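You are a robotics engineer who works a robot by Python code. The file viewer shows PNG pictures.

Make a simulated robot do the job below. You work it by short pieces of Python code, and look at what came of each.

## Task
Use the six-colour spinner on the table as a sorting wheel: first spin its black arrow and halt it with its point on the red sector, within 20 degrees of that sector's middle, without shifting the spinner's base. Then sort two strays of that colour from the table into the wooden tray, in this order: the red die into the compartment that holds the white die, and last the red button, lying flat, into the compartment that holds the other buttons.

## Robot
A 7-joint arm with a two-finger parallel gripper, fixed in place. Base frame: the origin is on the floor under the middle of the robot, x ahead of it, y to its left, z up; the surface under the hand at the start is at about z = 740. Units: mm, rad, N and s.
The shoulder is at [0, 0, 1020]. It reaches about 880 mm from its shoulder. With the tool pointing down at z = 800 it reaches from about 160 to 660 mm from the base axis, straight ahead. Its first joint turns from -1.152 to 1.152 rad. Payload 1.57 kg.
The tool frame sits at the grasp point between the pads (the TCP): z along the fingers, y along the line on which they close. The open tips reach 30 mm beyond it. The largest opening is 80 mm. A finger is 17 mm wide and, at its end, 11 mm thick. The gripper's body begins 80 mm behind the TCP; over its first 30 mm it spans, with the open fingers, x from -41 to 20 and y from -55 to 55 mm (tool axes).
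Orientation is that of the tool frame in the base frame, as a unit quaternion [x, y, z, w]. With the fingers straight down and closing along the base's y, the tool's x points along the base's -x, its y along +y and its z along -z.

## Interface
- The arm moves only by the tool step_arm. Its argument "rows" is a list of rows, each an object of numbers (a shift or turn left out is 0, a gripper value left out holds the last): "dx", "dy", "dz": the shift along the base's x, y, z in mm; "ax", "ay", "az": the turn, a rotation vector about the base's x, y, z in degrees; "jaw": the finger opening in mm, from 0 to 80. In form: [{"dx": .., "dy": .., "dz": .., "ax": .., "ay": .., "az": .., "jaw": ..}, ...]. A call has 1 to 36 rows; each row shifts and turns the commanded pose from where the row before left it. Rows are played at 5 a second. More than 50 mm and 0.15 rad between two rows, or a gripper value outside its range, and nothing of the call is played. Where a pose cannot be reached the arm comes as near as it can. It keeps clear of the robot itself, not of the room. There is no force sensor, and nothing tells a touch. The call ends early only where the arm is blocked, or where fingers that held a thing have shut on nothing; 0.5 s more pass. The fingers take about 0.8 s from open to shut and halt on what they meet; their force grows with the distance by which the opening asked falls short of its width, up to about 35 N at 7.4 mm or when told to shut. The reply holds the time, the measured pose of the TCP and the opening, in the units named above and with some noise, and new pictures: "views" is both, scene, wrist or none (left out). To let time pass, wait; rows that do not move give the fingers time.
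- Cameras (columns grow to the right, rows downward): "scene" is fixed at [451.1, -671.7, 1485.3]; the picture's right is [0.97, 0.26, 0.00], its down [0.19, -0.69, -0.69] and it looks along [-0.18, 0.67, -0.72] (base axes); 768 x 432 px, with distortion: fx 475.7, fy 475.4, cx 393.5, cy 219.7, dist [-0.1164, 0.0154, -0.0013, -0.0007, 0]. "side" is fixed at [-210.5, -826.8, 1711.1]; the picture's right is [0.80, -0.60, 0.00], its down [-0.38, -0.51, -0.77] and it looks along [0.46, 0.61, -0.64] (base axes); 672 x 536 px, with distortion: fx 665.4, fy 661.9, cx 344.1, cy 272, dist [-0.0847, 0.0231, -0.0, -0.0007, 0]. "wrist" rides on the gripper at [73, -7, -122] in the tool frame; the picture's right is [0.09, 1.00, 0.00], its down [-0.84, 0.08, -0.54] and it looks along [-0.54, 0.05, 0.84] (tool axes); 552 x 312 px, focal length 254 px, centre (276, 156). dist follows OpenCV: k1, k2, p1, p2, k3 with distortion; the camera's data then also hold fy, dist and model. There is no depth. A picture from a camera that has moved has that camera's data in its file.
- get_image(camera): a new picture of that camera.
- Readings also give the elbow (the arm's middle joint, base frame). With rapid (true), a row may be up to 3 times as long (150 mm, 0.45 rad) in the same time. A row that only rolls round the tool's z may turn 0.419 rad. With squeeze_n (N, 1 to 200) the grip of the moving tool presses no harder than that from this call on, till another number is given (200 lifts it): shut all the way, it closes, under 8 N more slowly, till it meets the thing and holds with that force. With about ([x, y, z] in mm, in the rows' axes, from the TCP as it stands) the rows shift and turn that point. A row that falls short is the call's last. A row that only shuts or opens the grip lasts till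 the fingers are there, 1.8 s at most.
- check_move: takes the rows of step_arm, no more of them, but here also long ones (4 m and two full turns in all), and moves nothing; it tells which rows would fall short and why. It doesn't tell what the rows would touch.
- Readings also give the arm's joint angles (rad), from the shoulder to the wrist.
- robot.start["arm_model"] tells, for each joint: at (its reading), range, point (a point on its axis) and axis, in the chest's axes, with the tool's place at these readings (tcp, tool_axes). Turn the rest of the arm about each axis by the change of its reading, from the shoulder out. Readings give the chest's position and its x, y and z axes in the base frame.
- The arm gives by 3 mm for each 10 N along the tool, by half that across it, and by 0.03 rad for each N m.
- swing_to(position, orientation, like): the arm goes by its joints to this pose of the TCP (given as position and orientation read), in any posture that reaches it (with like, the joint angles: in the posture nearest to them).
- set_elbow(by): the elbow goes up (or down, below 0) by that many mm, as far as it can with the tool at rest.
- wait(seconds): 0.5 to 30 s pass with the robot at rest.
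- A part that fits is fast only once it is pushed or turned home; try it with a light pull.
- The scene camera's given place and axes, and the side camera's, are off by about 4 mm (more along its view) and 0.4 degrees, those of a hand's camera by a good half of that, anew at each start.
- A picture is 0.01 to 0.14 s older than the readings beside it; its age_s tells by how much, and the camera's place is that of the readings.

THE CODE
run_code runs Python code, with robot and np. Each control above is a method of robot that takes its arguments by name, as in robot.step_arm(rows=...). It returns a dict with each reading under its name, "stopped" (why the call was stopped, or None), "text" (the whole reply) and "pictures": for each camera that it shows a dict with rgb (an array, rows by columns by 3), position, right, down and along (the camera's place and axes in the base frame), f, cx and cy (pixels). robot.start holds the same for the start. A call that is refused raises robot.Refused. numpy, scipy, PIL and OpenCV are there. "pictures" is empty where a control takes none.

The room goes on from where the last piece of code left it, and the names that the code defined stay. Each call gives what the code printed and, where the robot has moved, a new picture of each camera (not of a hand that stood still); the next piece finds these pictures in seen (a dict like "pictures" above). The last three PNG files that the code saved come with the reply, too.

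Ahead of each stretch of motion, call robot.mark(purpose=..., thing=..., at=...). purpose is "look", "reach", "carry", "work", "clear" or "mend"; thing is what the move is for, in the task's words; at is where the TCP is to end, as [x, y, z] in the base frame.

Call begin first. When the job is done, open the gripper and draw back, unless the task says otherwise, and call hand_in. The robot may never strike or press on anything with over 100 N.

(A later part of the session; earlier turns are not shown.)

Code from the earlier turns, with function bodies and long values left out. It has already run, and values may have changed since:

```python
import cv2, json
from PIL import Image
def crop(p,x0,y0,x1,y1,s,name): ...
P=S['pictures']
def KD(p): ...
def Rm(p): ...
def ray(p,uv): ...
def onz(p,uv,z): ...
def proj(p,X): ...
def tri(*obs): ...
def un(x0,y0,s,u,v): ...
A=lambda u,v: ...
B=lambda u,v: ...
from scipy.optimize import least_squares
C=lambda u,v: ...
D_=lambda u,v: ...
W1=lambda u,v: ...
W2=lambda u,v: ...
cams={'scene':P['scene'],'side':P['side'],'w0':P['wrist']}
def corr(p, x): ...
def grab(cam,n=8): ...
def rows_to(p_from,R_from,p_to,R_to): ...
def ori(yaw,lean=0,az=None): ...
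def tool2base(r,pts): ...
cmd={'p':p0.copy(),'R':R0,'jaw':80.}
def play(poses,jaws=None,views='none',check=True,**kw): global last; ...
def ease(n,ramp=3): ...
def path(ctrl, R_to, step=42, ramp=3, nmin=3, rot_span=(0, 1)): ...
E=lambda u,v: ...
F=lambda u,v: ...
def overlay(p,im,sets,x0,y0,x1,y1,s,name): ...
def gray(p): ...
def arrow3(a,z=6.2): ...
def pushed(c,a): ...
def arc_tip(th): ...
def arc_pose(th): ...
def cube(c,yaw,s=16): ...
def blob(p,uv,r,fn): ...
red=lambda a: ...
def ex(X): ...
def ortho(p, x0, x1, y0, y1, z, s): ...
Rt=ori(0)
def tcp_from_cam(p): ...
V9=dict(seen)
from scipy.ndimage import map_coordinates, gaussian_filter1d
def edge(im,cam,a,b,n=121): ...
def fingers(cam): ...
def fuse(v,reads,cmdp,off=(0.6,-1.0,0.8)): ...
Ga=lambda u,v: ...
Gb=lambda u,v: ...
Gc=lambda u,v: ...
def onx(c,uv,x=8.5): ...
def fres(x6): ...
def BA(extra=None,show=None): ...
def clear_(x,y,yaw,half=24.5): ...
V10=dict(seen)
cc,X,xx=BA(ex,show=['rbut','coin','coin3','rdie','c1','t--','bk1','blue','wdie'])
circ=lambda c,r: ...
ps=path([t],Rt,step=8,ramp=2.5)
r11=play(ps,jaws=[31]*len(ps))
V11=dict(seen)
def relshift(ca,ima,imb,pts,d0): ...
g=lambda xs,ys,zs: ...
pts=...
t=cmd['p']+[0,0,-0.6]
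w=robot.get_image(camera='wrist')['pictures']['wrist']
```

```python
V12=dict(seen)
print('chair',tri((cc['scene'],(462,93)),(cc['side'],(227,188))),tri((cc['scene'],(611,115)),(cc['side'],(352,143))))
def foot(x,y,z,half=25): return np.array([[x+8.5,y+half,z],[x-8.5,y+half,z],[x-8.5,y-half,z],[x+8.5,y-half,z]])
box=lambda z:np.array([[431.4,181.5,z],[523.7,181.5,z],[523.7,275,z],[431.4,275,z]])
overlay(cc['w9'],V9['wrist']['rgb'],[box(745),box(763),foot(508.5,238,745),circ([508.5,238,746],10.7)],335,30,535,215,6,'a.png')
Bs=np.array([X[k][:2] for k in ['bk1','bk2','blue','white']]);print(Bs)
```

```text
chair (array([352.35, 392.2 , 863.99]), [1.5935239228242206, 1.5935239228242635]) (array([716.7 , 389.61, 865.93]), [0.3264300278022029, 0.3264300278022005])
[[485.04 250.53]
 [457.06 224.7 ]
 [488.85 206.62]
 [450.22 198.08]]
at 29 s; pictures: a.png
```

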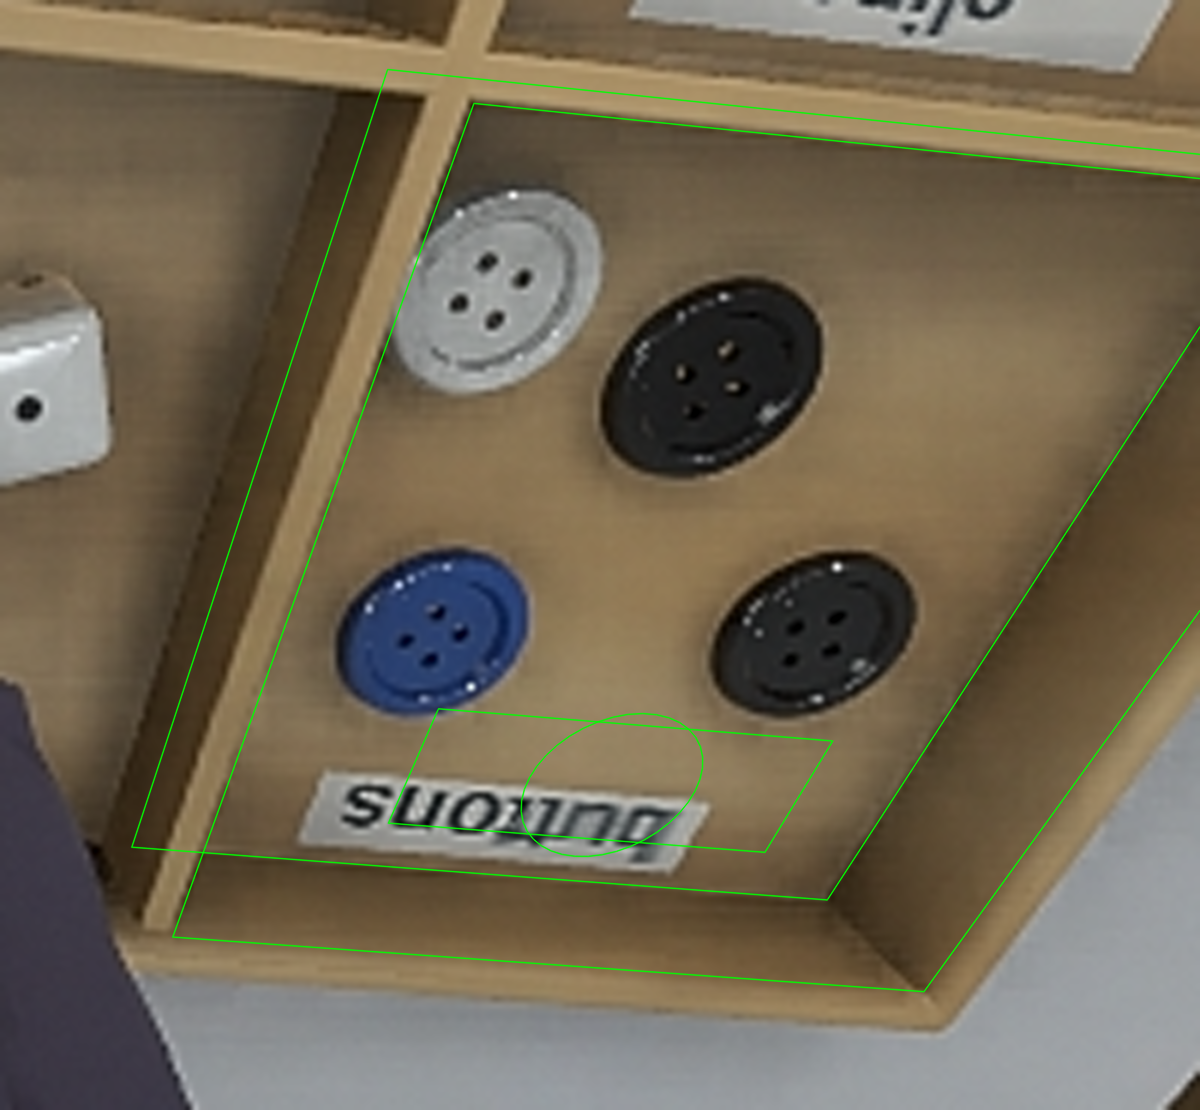

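```python
t=np.array([508.3,242,800])
robot.mark(purpose='carry',thing='red button',at=[509,241,775])
ps=path([(288,49,875),(505,239,870),t],Rt,step=34,ramp=3.5)
print(np.array([p for p,_ in ps]))
r13=play(ps)
```

```text
[[290.86  50.79 775.72]
 [293.14  52.89 790.05]
 [302.81  61.5  809.95]
 [322.43  78.83 828.44]
 [344.96  98.65 839.96]
 [368.56 119.39 846.87]
 [392.61 140.5  850.33]
 [416.8  161.73 850.83]
 [440.92 182.89 848.4 ]
 [464.71 203.75 842.55]
 [487.47 223.7  831.76]
 [502.05 236.5  818.  ]
 [507.59 241.37 805.43]
 [508.3  242.   800.  ]]
time: 31.8
position: [510.2, 241.8, 799.3]
orientation: [0.0, 1.0, 0.001, -0.001]
grip_width: 20.8
joint angles: [-0.44, 0.859, 0.332, 1.065, 0.003, 0.887, 0.44]
elbow: [290.9, 137.3, 1183.6]
joints allow a turn about the tool's z of: [2.443, -3.316]
chest position: [0.1, -0.1, 1020.1]
chest axes: [[1.0, 0.0, 0.0], [0.0, 1.0, 0.0], [0.0, 0.0, 1.0]] 
stopped None cmd [508.3 242.  800. ] err [ 1.9 -0.2 -0.7] [0.11 0.11 0.  ]
at 32 s; pictures: scene, wrist, side
```

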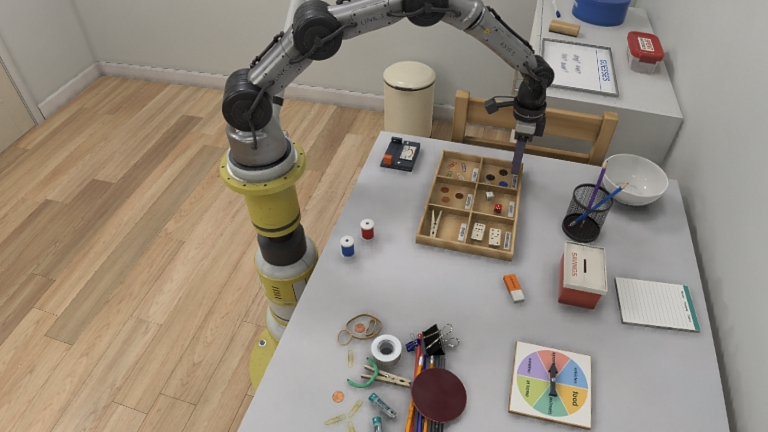

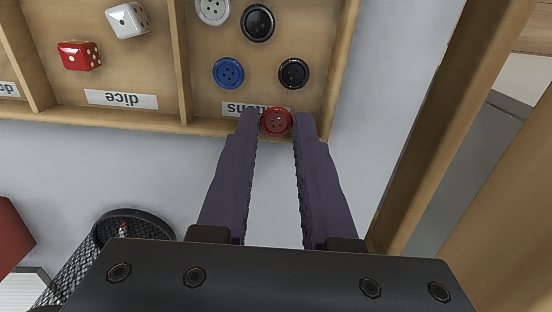

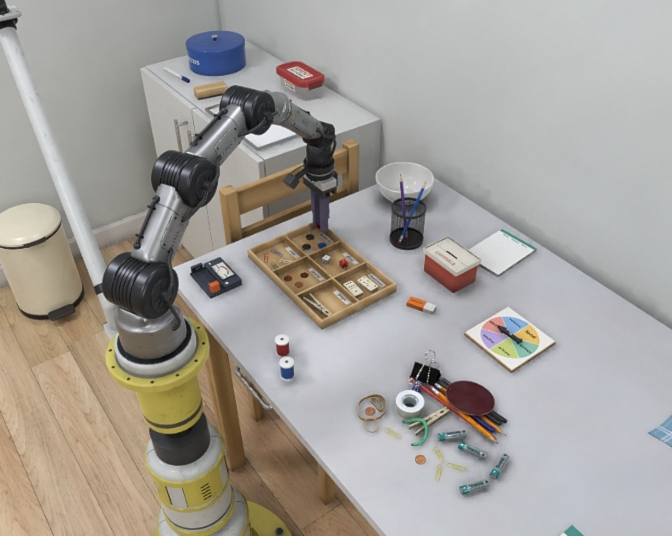

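```python
V13=dict(seen)
f13=fuse(V13,[r13],cmd['p']); w13=corr(f13,xx[12:18]); tc=f13['tcp']
b=onz(w13,(276.1,121.6),tc[2]-28.7);print('button',b)
overlay(w13,V13['wrist']['rgb'],[box(745),box(763),foot(tc[0],tc[1],745),circ([b[0],b[1],746],10.7)]+[circ(X[k]-[0,0,.7],10.7) for k in ['bk1','bk2','blue']],165,0,370,160,6,'a.png')
```

```text
tcp [510.13 241.89 800.31] meas-cmd [2.44 0.33 0.06]
button [509.37 242.08 771.61]
at 32 s; pictures: a.png
```

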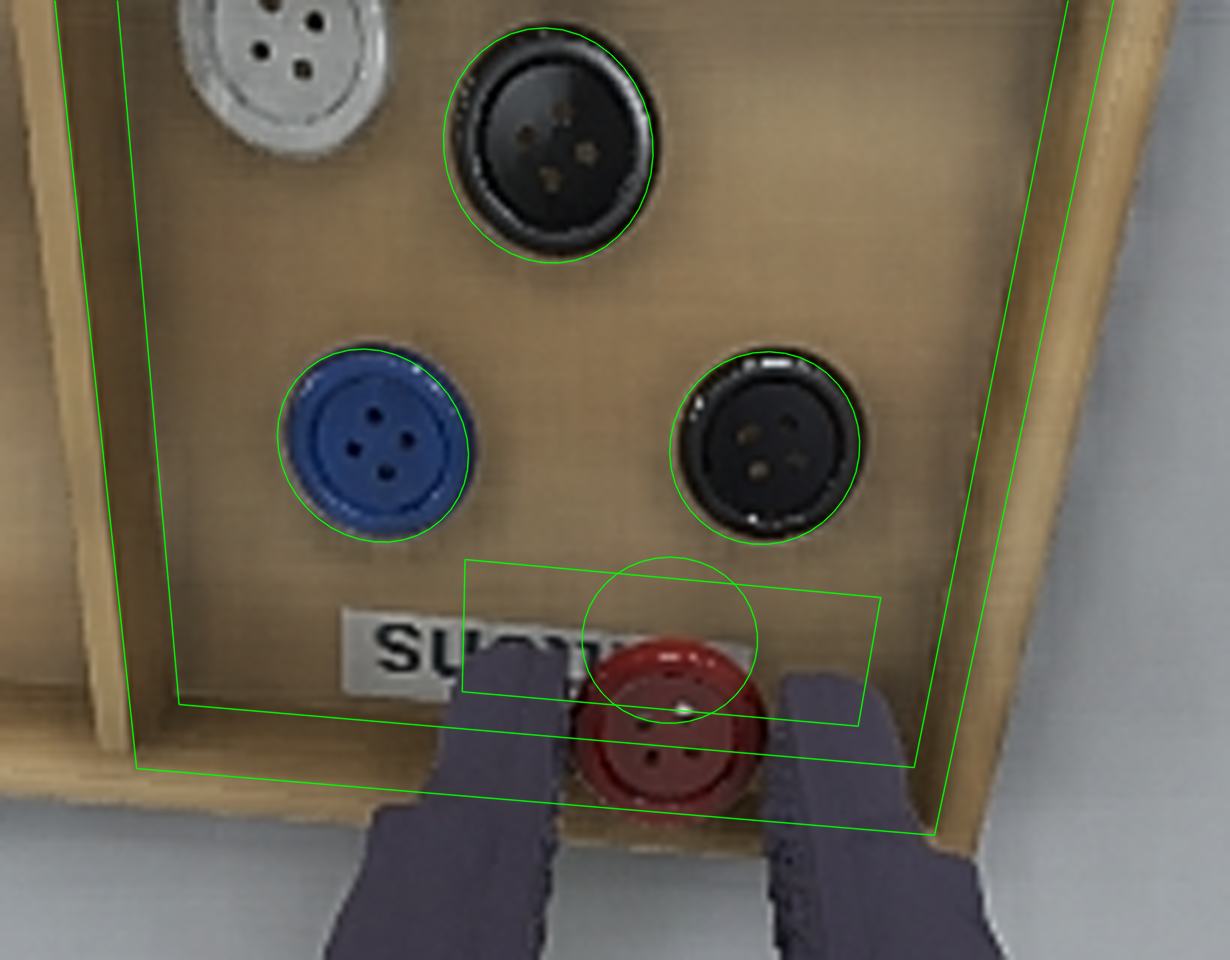

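```python
t=np.array([507.7,241,774.6])
robot.mark(purpose='carry',thing='red button',at=[509,241,775])
ps=path([t],Rt,step=8,ramp=2.5)
r14a=play(ps)
if r14a['stopped'] is None and r14a['position'][2]<778:
    robot.mark(purpose='clear',thing='red button',at=[509,241,775])
    r14=play([ps[-1]],jaws=[28])
```

```text
time: 33.2
position: [507.6, 240.5, 774.4]
orientation: [0.0, 1.0, 0.001, -0.001]
grip_width: 20.8
joint angles: [-0.44, 0.888, 0.353, 1.061, 0.003, 0.84, 0.44]
elbow: [297.3, 138.8, 1170.8]
joints allow a turn about the tool's z of: [2.443, -3.316]
chest position: [0.1, -0.1, 1020.1]
chest axes: [[1.0, 0.0, 0.0], [0.0, 1.0, 0.0], [0.0, 0.0, 1.0]] 
stopped None cmd [507.7 241.  774.6] err [-0.1 -0.5 -0.2] [0.11 0.11 0.  ]
time: 33.7
position: [507.7, 240.5, 774.4]
orientation: [0.0, 1.0, 0.001, -0.001]
grip_width: 27.8
joint angles: [-0.44, 0.888, 0.353, 1.061, 0.003, 0.84, 0.44]
elbow: [297.3, 138.8, 1170.8]
joints allow a turn about the tool's z of: [2.443, -3.316]
chest position: [0.1, -0.1, 1020.1]
chest axes: [[1.0, 0.0, 0.0], [0.0, 1.0, 0.0], [0.0, 0.0, 1.0]] 
stopped None cmd [507.7 241.  774.6] err [ 0.  -0.5 -0.2] [0.11 0.11 0.  ]
at 34 s; pictures: scene, wrist, side
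```

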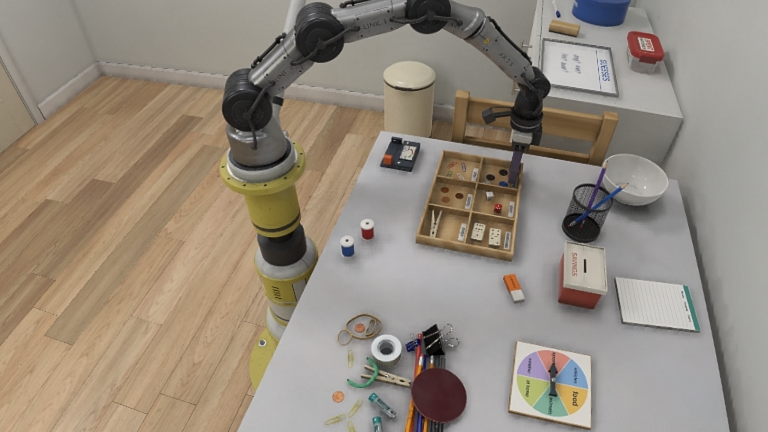

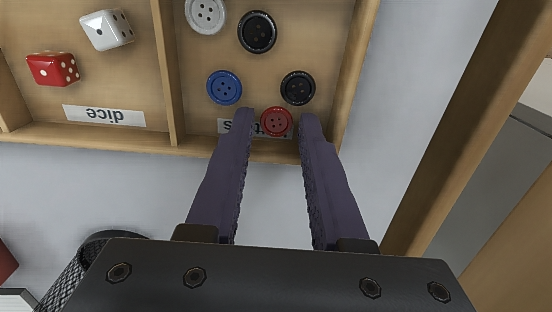

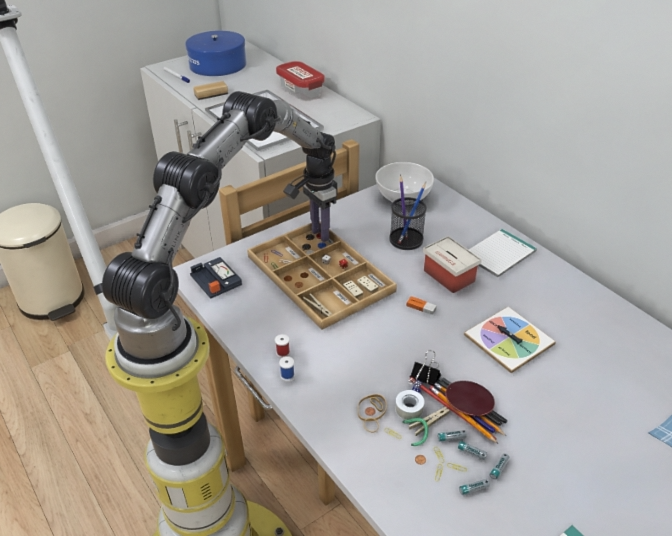

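```python
t=np.array([480,215,930])
robot.mark(purpose='clear',thing='red button',at=t.tolist())
ps=path([(507,240.5,860),t],Rt,step=32)
r15=play(ps,jaws=[28 if p[2]<830 else 80 for p,_ in ps])
```

```text
time: 35.8
position: [480.8, 213.4, 931.1]
orientation: [0.0, 1.0, 0.002, -0.001]
grip_width: 80.1
joint angles: [-0.417, 0.571, 0.3, 1.223, 0.005, 1.047, 0.415]
elbow: [237.2, 106.9, 1273.8]
joints allow a turn about the tool's z of: [2.443, -3.316]
chest position: [0.1, -0.1, 1020.1]
chest axes: [[1.0, 0.0, 0.0], [0.0, 1.0, 0.0], [0.0, 0.0, 1.0]] 
stopped None cmd [480. 215. 930.] err [ 0.8 -1.6  1.1] [0.23 0.11 0.  ]
at 36 s; pictures: scene, wrist, side
```

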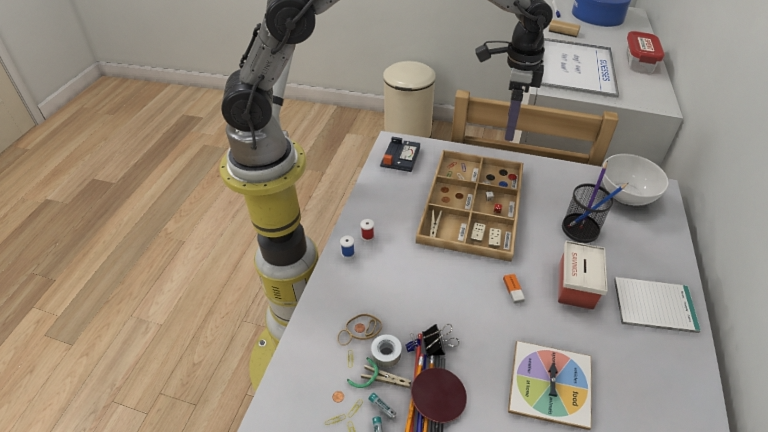

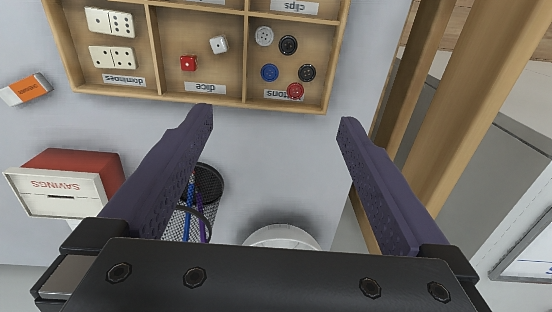

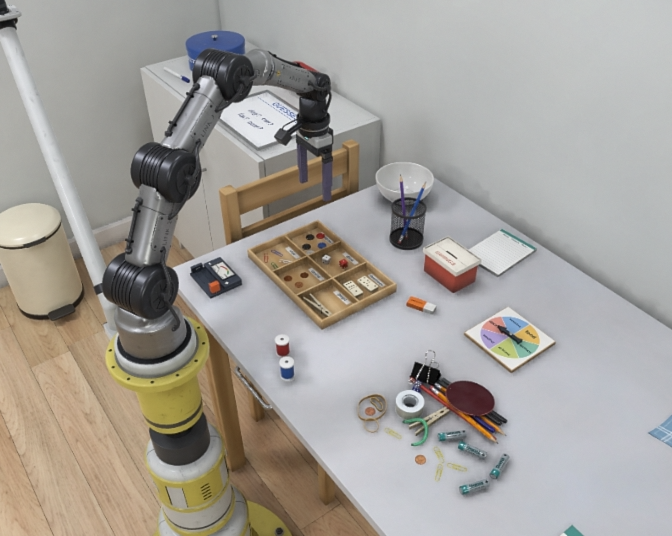

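```python
H=np.mean([X[k] for k in ['c1','c2','c3','c4']],0);cs=np.array([X[k] for k in ['c1','c2','c3','c4']])
mid=(X['rp']+X['rb'])/2-H;print('red middle',np.degrees(np.arctan2(mid[1],mid[0])))
for c in ['scene','side']:
    gi=gray(seen[c]);sc=[]
    for a in np.arange(60,120,.5):
        d=np.array([np.cos(np.radians(a)),np.sin(np.radians(a)),0]);n=np.array([-d[1],d[0],0])
        uv=proj(cc[c],[H+d*r+n*o+[0,0,4.5] for r in list(range(-25,-7))+list(range(8,27)) for o in (-3,0,3)])
        sc.append((map_coordinates(gi,[uv[:,1],uv[:,0]],order=1).mean(),a))
    print(c,min(sc))
overlay(cc['scene'],seen['scene']['rgb'],[cs],495,330,615,432,7,'a.png')
crop(seen['wrist'],140,0,350,120,6,'b.png')
a,b=gray(P['scene']),gray(seen['scene']);d=np.abs(a-b*np.median(a/(b+1)))
Image.fromarray(cv2.resize(np.clip(d*4,0,255).astype(np.uint8),None,fx=1.6,fy=1.6)).save('c.png')
```

```text
red middle 89.97195333235064
scene (np.float32(59.195404), np.float64(92.0))
side (np.float32(50.344936), np.float64(92.5))
at 36 s; pictures: a.png, b.png, c.png
```

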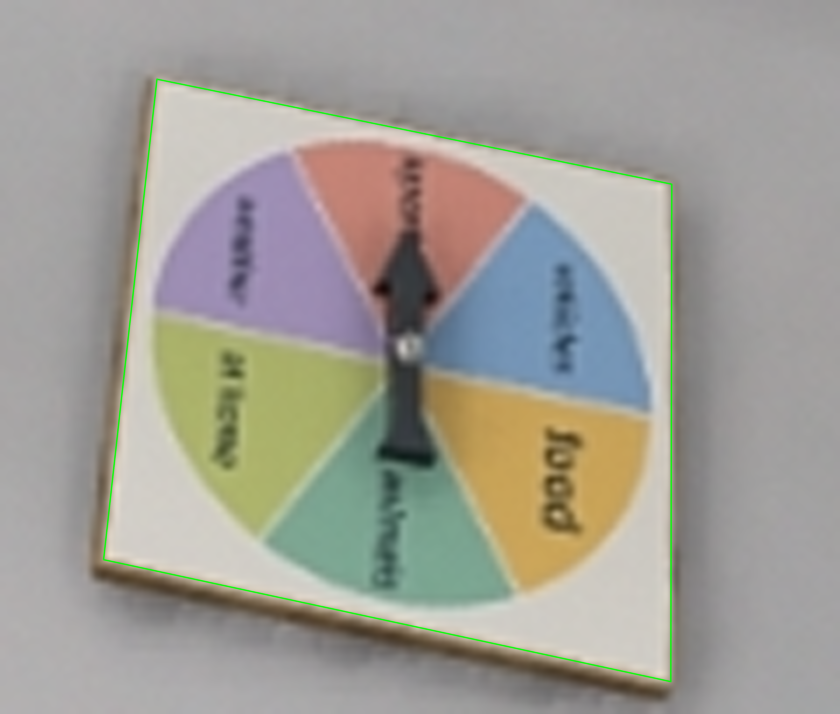

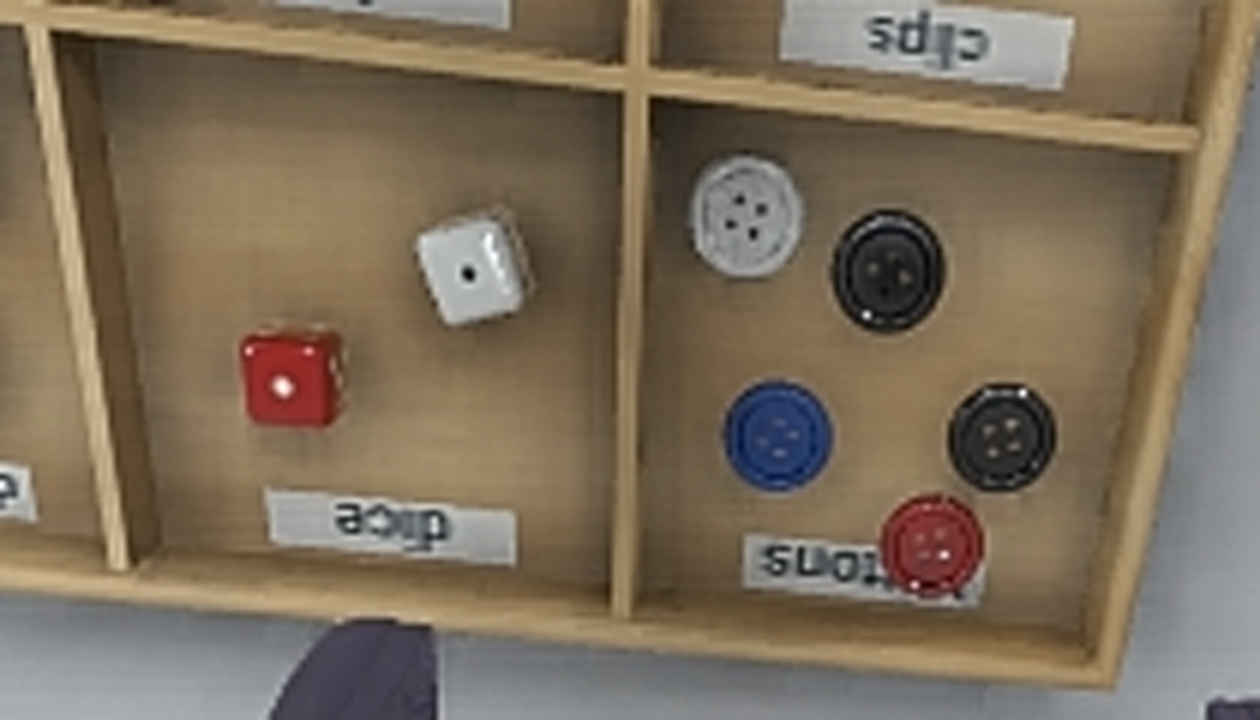

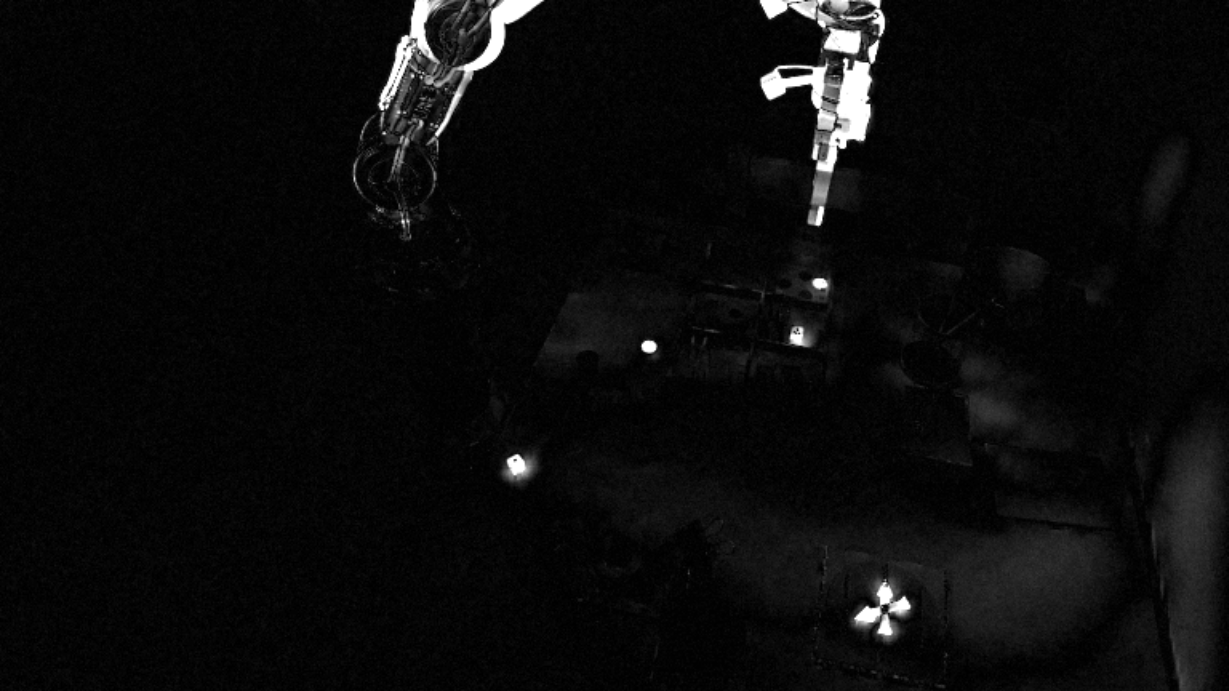

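Request:
hand_in()

```text
Handed in.
```

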